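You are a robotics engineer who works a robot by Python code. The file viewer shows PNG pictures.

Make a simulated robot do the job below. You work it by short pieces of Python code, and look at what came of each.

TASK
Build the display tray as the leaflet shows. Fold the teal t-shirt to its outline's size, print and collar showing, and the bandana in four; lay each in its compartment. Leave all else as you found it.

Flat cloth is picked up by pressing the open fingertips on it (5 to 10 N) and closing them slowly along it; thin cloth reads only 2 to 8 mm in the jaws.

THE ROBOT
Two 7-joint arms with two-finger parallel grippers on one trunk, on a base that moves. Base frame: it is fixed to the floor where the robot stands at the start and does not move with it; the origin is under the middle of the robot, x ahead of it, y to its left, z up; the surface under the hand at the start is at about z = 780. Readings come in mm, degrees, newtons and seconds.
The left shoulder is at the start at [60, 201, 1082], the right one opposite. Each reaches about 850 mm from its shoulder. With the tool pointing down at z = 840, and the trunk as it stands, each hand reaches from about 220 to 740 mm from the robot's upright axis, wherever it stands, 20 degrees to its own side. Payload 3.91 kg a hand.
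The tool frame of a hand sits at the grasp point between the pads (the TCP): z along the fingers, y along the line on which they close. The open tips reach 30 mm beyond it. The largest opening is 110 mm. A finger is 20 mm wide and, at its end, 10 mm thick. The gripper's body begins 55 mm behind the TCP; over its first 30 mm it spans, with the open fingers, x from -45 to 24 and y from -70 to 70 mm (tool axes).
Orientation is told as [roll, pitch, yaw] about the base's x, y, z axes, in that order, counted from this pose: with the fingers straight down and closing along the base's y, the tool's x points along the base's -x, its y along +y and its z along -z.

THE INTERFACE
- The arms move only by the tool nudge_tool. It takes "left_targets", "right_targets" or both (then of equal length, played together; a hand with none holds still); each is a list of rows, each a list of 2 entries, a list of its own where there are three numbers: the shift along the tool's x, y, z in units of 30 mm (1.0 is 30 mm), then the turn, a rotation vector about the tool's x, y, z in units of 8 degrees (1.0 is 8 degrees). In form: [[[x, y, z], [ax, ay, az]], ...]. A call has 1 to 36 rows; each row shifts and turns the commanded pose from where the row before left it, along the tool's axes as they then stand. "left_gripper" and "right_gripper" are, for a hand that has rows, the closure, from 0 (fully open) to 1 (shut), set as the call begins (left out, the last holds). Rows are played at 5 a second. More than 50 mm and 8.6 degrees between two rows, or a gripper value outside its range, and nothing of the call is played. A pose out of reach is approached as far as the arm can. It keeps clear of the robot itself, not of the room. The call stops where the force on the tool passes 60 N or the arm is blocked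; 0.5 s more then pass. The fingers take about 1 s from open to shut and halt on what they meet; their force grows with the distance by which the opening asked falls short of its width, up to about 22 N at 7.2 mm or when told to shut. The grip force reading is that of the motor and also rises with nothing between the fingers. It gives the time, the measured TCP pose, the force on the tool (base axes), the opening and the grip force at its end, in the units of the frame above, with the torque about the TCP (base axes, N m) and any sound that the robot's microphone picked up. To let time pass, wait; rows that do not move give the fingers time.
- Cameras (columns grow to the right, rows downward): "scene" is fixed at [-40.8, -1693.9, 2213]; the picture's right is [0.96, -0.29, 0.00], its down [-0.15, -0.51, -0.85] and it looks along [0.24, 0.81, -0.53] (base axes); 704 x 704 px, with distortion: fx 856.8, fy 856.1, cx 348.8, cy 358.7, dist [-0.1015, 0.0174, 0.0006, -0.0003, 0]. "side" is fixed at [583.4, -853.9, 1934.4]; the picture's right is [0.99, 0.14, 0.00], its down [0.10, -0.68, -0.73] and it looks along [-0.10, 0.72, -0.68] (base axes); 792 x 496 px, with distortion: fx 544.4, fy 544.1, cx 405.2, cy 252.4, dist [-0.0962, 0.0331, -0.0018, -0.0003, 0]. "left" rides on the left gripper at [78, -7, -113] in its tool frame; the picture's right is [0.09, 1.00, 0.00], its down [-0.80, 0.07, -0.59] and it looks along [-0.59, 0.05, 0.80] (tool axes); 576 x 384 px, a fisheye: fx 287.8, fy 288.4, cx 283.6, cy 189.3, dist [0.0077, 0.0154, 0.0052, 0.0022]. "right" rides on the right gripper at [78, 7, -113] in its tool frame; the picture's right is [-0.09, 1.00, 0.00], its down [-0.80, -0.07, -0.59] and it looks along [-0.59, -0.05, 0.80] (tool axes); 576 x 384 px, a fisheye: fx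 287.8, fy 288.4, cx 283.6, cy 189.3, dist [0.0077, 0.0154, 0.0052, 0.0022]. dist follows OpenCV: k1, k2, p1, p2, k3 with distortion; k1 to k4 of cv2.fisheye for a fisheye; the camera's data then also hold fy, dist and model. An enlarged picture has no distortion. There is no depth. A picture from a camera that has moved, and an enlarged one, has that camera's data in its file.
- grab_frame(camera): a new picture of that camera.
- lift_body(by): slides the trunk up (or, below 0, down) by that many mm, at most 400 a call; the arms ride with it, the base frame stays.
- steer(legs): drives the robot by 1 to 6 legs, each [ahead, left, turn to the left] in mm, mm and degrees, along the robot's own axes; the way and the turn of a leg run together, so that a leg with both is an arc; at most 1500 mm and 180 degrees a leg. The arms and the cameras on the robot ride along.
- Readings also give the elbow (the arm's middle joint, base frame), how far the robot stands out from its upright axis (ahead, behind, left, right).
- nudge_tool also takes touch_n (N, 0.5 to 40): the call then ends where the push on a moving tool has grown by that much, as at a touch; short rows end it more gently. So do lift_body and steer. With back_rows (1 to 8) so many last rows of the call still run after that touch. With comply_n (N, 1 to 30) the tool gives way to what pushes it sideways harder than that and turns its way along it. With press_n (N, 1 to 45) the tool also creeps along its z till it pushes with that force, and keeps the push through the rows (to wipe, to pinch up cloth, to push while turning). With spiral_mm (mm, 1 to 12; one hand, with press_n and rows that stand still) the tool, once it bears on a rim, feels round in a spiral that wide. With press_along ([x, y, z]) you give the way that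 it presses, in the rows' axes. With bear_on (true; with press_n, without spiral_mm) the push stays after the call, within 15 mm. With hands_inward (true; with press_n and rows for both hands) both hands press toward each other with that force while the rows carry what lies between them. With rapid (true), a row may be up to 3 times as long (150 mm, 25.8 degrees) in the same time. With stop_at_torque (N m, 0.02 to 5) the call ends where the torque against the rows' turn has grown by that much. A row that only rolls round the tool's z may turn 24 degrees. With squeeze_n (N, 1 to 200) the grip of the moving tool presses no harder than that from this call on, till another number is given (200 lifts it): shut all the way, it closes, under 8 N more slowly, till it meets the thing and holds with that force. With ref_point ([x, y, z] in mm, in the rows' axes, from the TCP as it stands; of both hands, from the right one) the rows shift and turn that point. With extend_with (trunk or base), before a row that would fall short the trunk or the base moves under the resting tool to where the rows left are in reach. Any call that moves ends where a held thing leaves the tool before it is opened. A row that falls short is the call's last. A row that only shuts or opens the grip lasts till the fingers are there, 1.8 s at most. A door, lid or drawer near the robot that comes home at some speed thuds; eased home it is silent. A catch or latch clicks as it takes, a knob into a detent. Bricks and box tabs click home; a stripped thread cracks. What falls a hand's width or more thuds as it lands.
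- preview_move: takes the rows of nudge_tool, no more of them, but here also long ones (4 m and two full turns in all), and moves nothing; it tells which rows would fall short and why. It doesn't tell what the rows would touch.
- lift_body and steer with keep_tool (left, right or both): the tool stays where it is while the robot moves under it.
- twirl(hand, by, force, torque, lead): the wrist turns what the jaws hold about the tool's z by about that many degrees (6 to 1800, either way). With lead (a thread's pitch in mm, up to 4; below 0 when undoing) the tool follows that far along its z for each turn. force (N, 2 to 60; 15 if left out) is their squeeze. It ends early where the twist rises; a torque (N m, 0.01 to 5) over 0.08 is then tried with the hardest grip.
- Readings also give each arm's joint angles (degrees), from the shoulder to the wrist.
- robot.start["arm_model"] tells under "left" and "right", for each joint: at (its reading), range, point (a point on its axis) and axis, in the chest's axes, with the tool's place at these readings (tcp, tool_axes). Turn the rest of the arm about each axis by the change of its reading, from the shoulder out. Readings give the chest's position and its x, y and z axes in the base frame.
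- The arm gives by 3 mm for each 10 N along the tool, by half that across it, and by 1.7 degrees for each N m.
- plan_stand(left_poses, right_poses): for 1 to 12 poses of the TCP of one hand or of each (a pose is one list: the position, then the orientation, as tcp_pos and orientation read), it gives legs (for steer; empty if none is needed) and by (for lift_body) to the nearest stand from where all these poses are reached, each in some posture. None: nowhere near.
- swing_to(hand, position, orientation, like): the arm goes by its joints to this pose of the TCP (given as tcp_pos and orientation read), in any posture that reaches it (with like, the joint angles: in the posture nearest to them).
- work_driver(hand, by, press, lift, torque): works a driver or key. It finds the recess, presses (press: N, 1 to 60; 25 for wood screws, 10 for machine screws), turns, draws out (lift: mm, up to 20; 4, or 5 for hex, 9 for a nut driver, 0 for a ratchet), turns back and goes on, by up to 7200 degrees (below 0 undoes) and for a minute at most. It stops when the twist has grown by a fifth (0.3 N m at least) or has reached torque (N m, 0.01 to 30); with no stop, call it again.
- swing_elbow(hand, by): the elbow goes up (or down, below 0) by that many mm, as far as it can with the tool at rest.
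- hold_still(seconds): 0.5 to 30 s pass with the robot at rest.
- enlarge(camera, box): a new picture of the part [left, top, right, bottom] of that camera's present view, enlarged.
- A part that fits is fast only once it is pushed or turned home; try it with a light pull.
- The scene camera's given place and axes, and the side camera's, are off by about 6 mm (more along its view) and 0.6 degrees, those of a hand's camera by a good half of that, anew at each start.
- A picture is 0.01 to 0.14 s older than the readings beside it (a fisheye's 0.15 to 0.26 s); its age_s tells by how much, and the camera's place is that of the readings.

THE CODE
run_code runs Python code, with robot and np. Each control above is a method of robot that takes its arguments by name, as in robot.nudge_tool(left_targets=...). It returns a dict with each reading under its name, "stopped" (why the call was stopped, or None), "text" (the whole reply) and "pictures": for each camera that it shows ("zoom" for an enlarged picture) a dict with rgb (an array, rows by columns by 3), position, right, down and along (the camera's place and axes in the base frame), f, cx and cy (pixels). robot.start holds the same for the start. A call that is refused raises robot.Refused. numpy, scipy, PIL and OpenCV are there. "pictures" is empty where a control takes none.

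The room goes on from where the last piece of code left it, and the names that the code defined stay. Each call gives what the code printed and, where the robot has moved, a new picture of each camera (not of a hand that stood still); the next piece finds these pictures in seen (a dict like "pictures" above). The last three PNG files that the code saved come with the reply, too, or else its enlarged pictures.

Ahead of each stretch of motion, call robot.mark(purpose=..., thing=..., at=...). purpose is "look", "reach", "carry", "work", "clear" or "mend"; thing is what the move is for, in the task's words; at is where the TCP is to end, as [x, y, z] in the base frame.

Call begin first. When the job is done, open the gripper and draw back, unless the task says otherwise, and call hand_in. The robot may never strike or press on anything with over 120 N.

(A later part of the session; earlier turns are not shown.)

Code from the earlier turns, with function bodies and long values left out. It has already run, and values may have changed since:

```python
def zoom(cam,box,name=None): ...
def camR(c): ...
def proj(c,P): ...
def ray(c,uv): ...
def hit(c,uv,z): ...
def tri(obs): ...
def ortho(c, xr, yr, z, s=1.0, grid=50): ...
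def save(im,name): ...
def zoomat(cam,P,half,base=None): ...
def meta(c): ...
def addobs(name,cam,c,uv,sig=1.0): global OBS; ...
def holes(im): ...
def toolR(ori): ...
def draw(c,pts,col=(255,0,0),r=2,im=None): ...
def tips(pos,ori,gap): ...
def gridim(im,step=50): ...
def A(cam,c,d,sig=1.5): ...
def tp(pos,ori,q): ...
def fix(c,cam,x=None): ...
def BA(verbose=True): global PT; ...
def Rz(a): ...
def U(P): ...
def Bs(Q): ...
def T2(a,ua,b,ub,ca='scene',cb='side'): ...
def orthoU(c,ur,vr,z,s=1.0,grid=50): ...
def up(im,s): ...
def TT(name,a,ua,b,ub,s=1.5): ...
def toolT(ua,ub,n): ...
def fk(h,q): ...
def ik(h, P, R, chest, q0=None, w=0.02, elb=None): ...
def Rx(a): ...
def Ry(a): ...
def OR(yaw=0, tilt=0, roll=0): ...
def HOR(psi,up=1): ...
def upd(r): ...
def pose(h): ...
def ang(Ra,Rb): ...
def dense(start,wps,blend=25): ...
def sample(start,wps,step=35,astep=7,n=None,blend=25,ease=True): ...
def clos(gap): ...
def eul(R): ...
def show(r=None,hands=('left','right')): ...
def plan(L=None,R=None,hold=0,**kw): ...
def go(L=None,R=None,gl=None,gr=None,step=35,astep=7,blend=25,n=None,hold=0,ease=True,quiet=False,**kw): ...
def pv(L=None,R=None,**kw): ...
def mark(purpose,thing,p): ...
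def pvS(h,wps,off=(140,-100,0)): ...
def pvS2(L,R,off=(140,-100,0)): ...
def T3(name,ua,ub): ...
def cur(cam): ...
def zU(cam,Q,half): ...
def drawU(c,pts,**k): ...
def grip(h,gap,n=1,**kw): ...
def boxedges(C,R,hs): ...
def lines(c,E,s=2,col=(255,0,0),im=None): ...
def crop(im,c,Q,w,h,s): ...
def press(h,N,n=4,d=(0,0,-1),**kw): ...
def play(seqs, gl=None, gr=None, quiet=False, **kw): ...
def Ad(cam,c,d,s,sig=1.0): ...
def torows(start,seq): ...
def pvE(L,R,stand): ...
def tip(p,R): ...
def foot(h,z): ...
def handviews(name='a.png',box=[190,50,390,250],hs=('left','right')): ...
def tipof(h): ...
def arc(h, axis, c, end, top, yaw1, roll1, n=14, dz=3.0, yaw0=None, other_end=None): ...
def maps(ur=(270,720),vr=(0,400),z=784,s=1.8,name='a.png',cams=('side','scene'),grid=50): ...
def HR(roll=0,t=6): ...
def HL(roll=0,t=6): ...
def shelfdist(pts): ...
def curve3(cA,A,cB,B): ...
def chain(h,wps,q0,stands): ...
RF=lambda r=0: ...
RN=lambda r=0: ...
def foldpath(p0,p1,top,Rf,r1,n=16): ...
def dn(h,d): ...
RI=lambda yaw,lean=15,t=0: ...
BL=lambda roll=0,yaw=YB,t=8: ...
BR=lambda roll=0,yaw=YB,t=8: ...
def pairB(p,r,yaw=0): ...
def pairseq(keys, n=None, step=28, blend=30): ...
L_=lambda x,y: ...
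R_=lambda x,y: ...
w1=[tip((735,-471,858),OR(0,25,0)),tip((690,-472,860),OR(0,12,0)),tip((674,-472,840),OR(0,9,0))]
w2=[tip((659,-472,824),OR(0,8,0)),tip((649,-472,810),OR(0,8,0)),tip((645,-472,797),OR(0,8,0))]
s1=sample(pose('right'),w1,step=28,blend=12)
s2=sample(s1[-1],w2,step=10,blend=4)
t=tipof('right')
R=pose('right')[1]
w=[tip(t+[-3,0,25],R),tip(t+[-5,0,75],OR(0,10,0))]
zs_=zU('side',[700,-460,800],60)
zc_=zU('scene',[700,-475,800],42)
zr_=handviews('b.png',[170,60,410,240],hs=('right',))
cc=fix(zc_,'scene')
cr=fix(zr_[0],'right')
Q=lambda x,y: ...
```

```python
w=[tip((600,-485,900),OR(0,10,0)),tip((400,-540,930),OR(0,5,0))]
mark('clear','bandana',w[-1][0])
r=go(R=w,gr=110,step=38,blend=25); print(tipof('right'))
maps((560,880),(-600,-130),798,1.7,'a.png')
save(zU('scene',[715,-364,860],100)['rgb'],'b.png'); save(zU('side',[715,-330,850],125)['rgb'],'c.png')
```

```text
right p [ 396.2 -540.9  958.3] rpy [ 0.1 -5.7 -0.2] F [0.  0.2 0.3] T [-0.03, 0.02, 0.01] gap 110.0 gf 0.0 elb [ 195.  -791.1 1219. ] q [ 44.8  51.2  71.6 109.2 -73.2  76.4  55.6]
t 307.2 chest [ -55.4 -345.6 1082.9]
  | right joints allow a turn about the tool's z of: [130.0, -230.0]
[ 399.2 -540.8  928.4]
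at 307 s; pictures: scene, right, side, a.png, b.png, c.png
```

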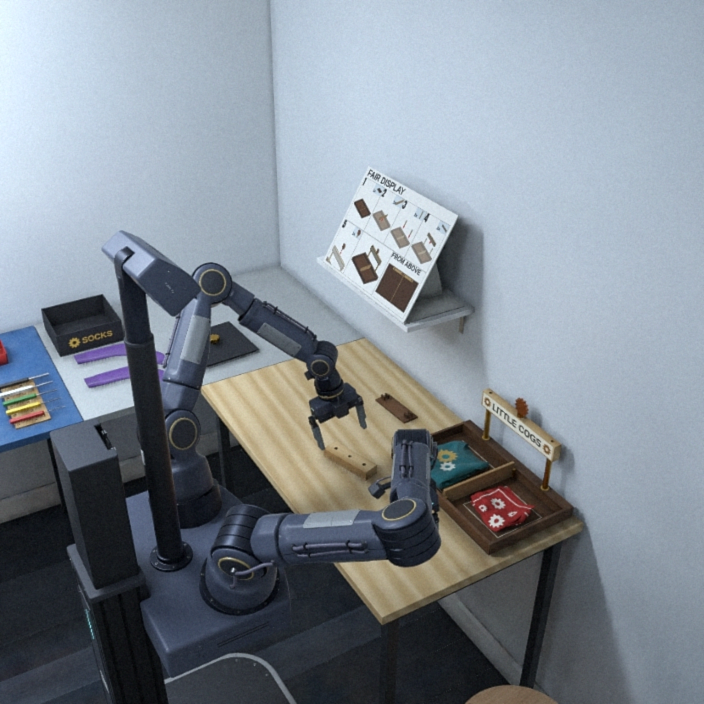

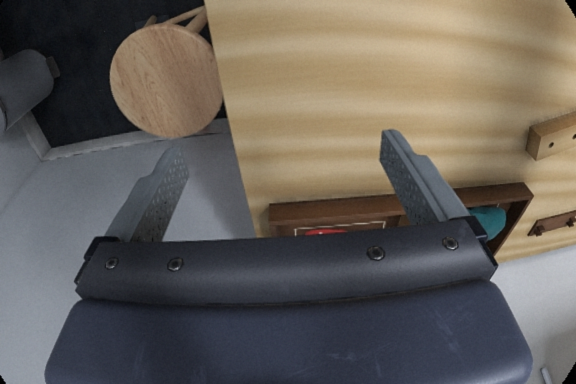

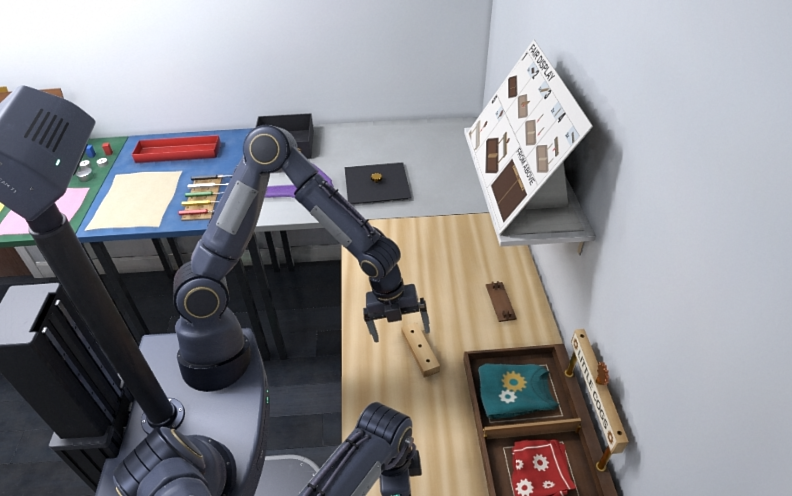

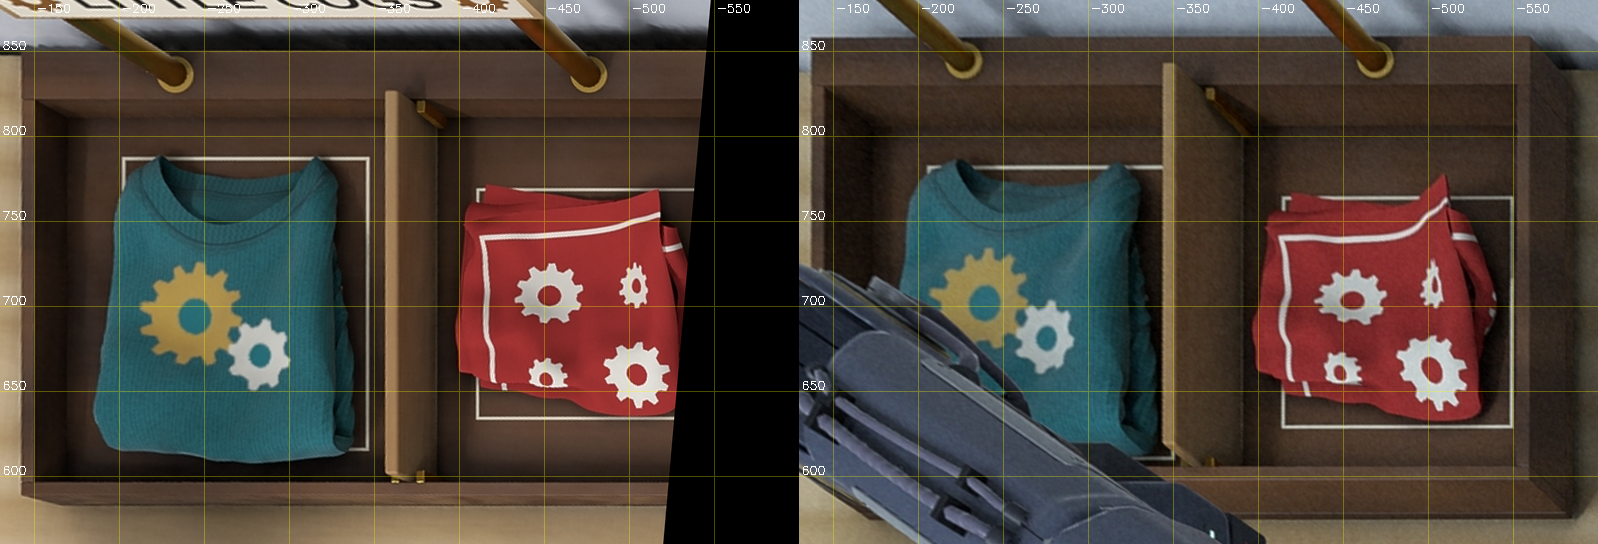

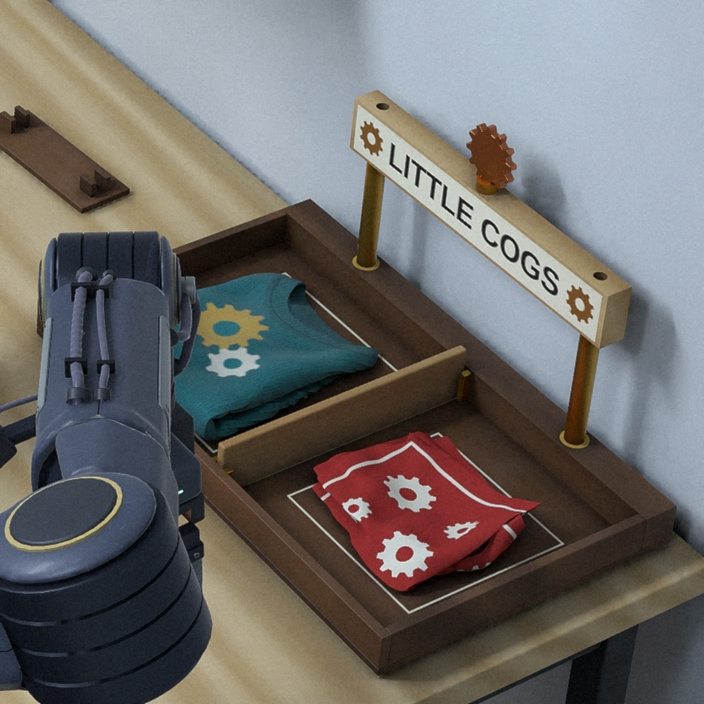

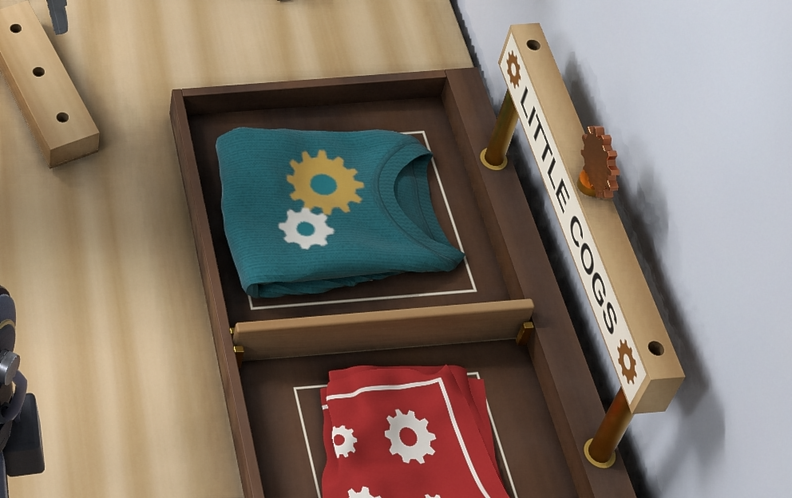

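```python
zl_=zoom('scene',[320,160,470,330]); save(up(zl_['rgb'],1.4),'a.png')
a=robot.start['pictures']['side']['rgb']; b=cur('side')['rgb']; save(np.vstack([a,b]),'b.png')
zz=zoom('left',[400,85,530,215]); cl=fix(zz,'left')
o1=orthoU(cl,(580,830),(-390,-150),803,2.4,50); o2=orthoU(fix(zU('side',[700,-268,805],60),'side'),(580,830),(-390,-150),803,2.4,50); save(np.hstack([o1,o2]),'c.png')
```

```text
at 307 s; pictures: a.png, b.png, c.png
```

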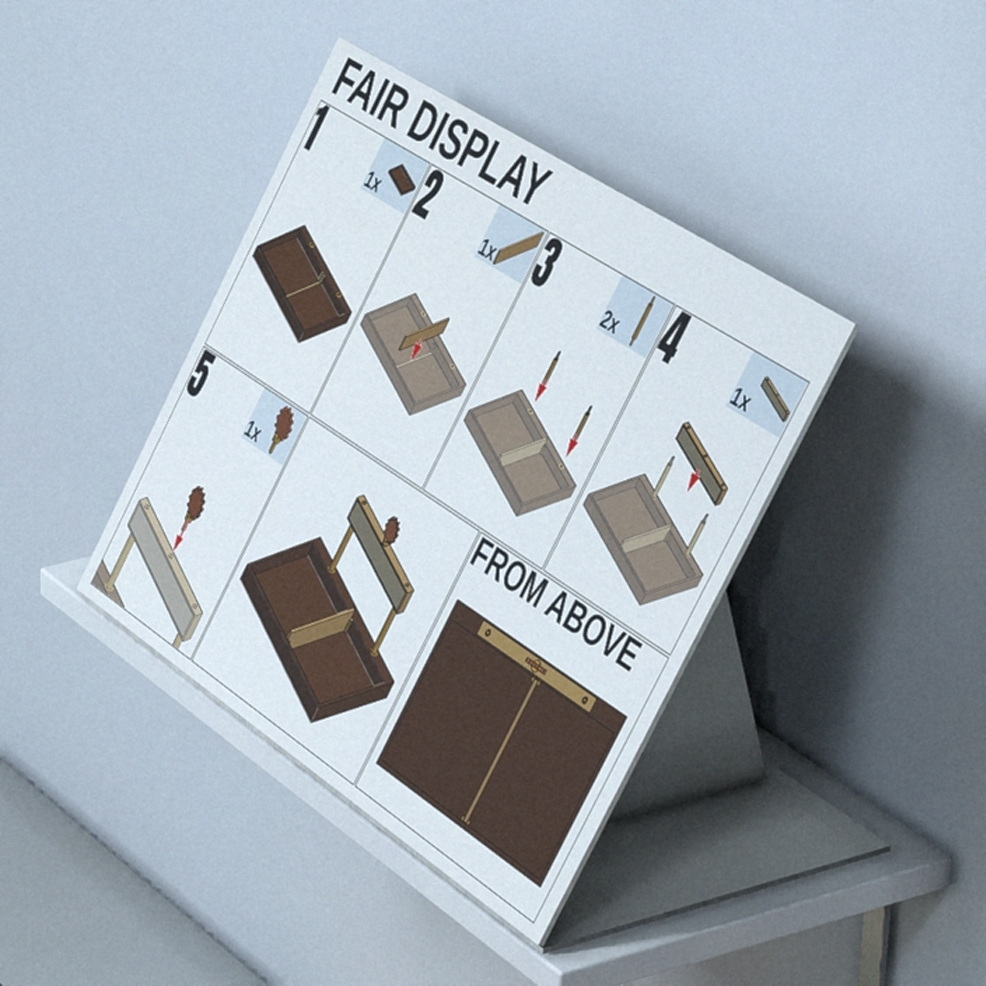

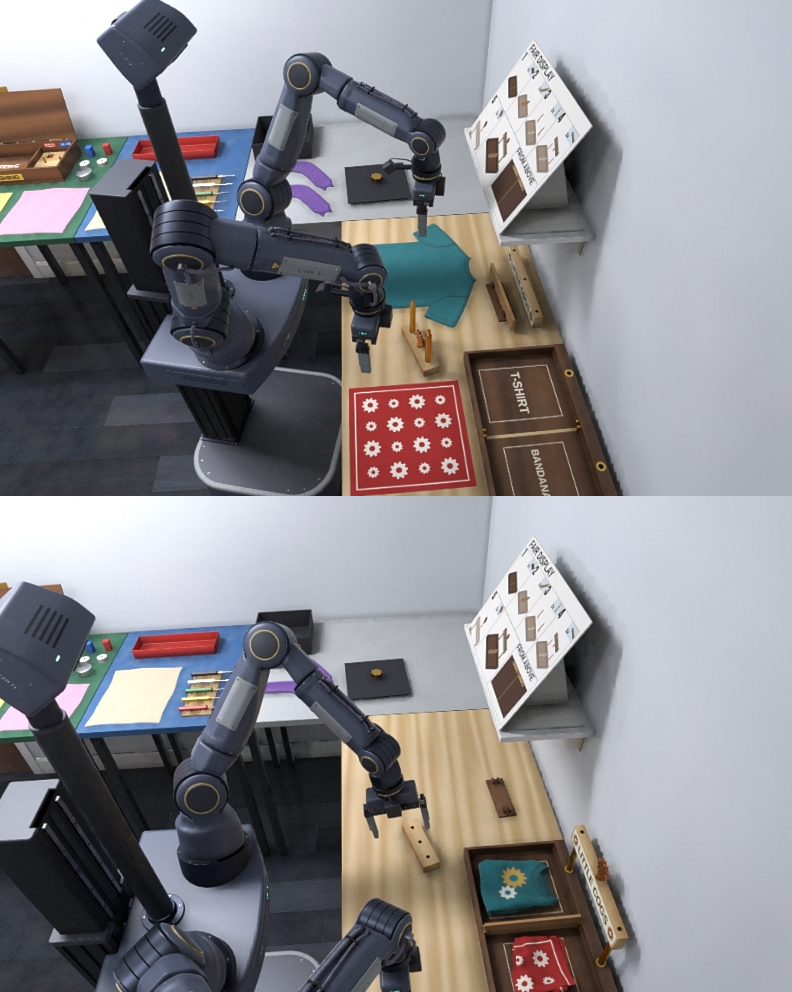

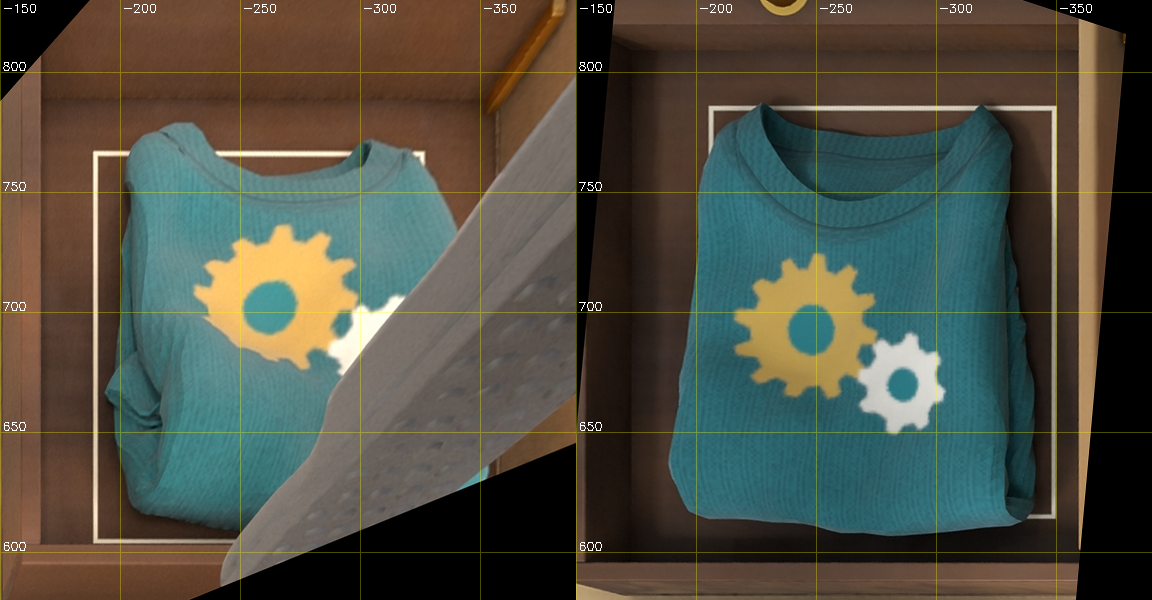

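Request:
hand_in()

```text
Handed in.
```

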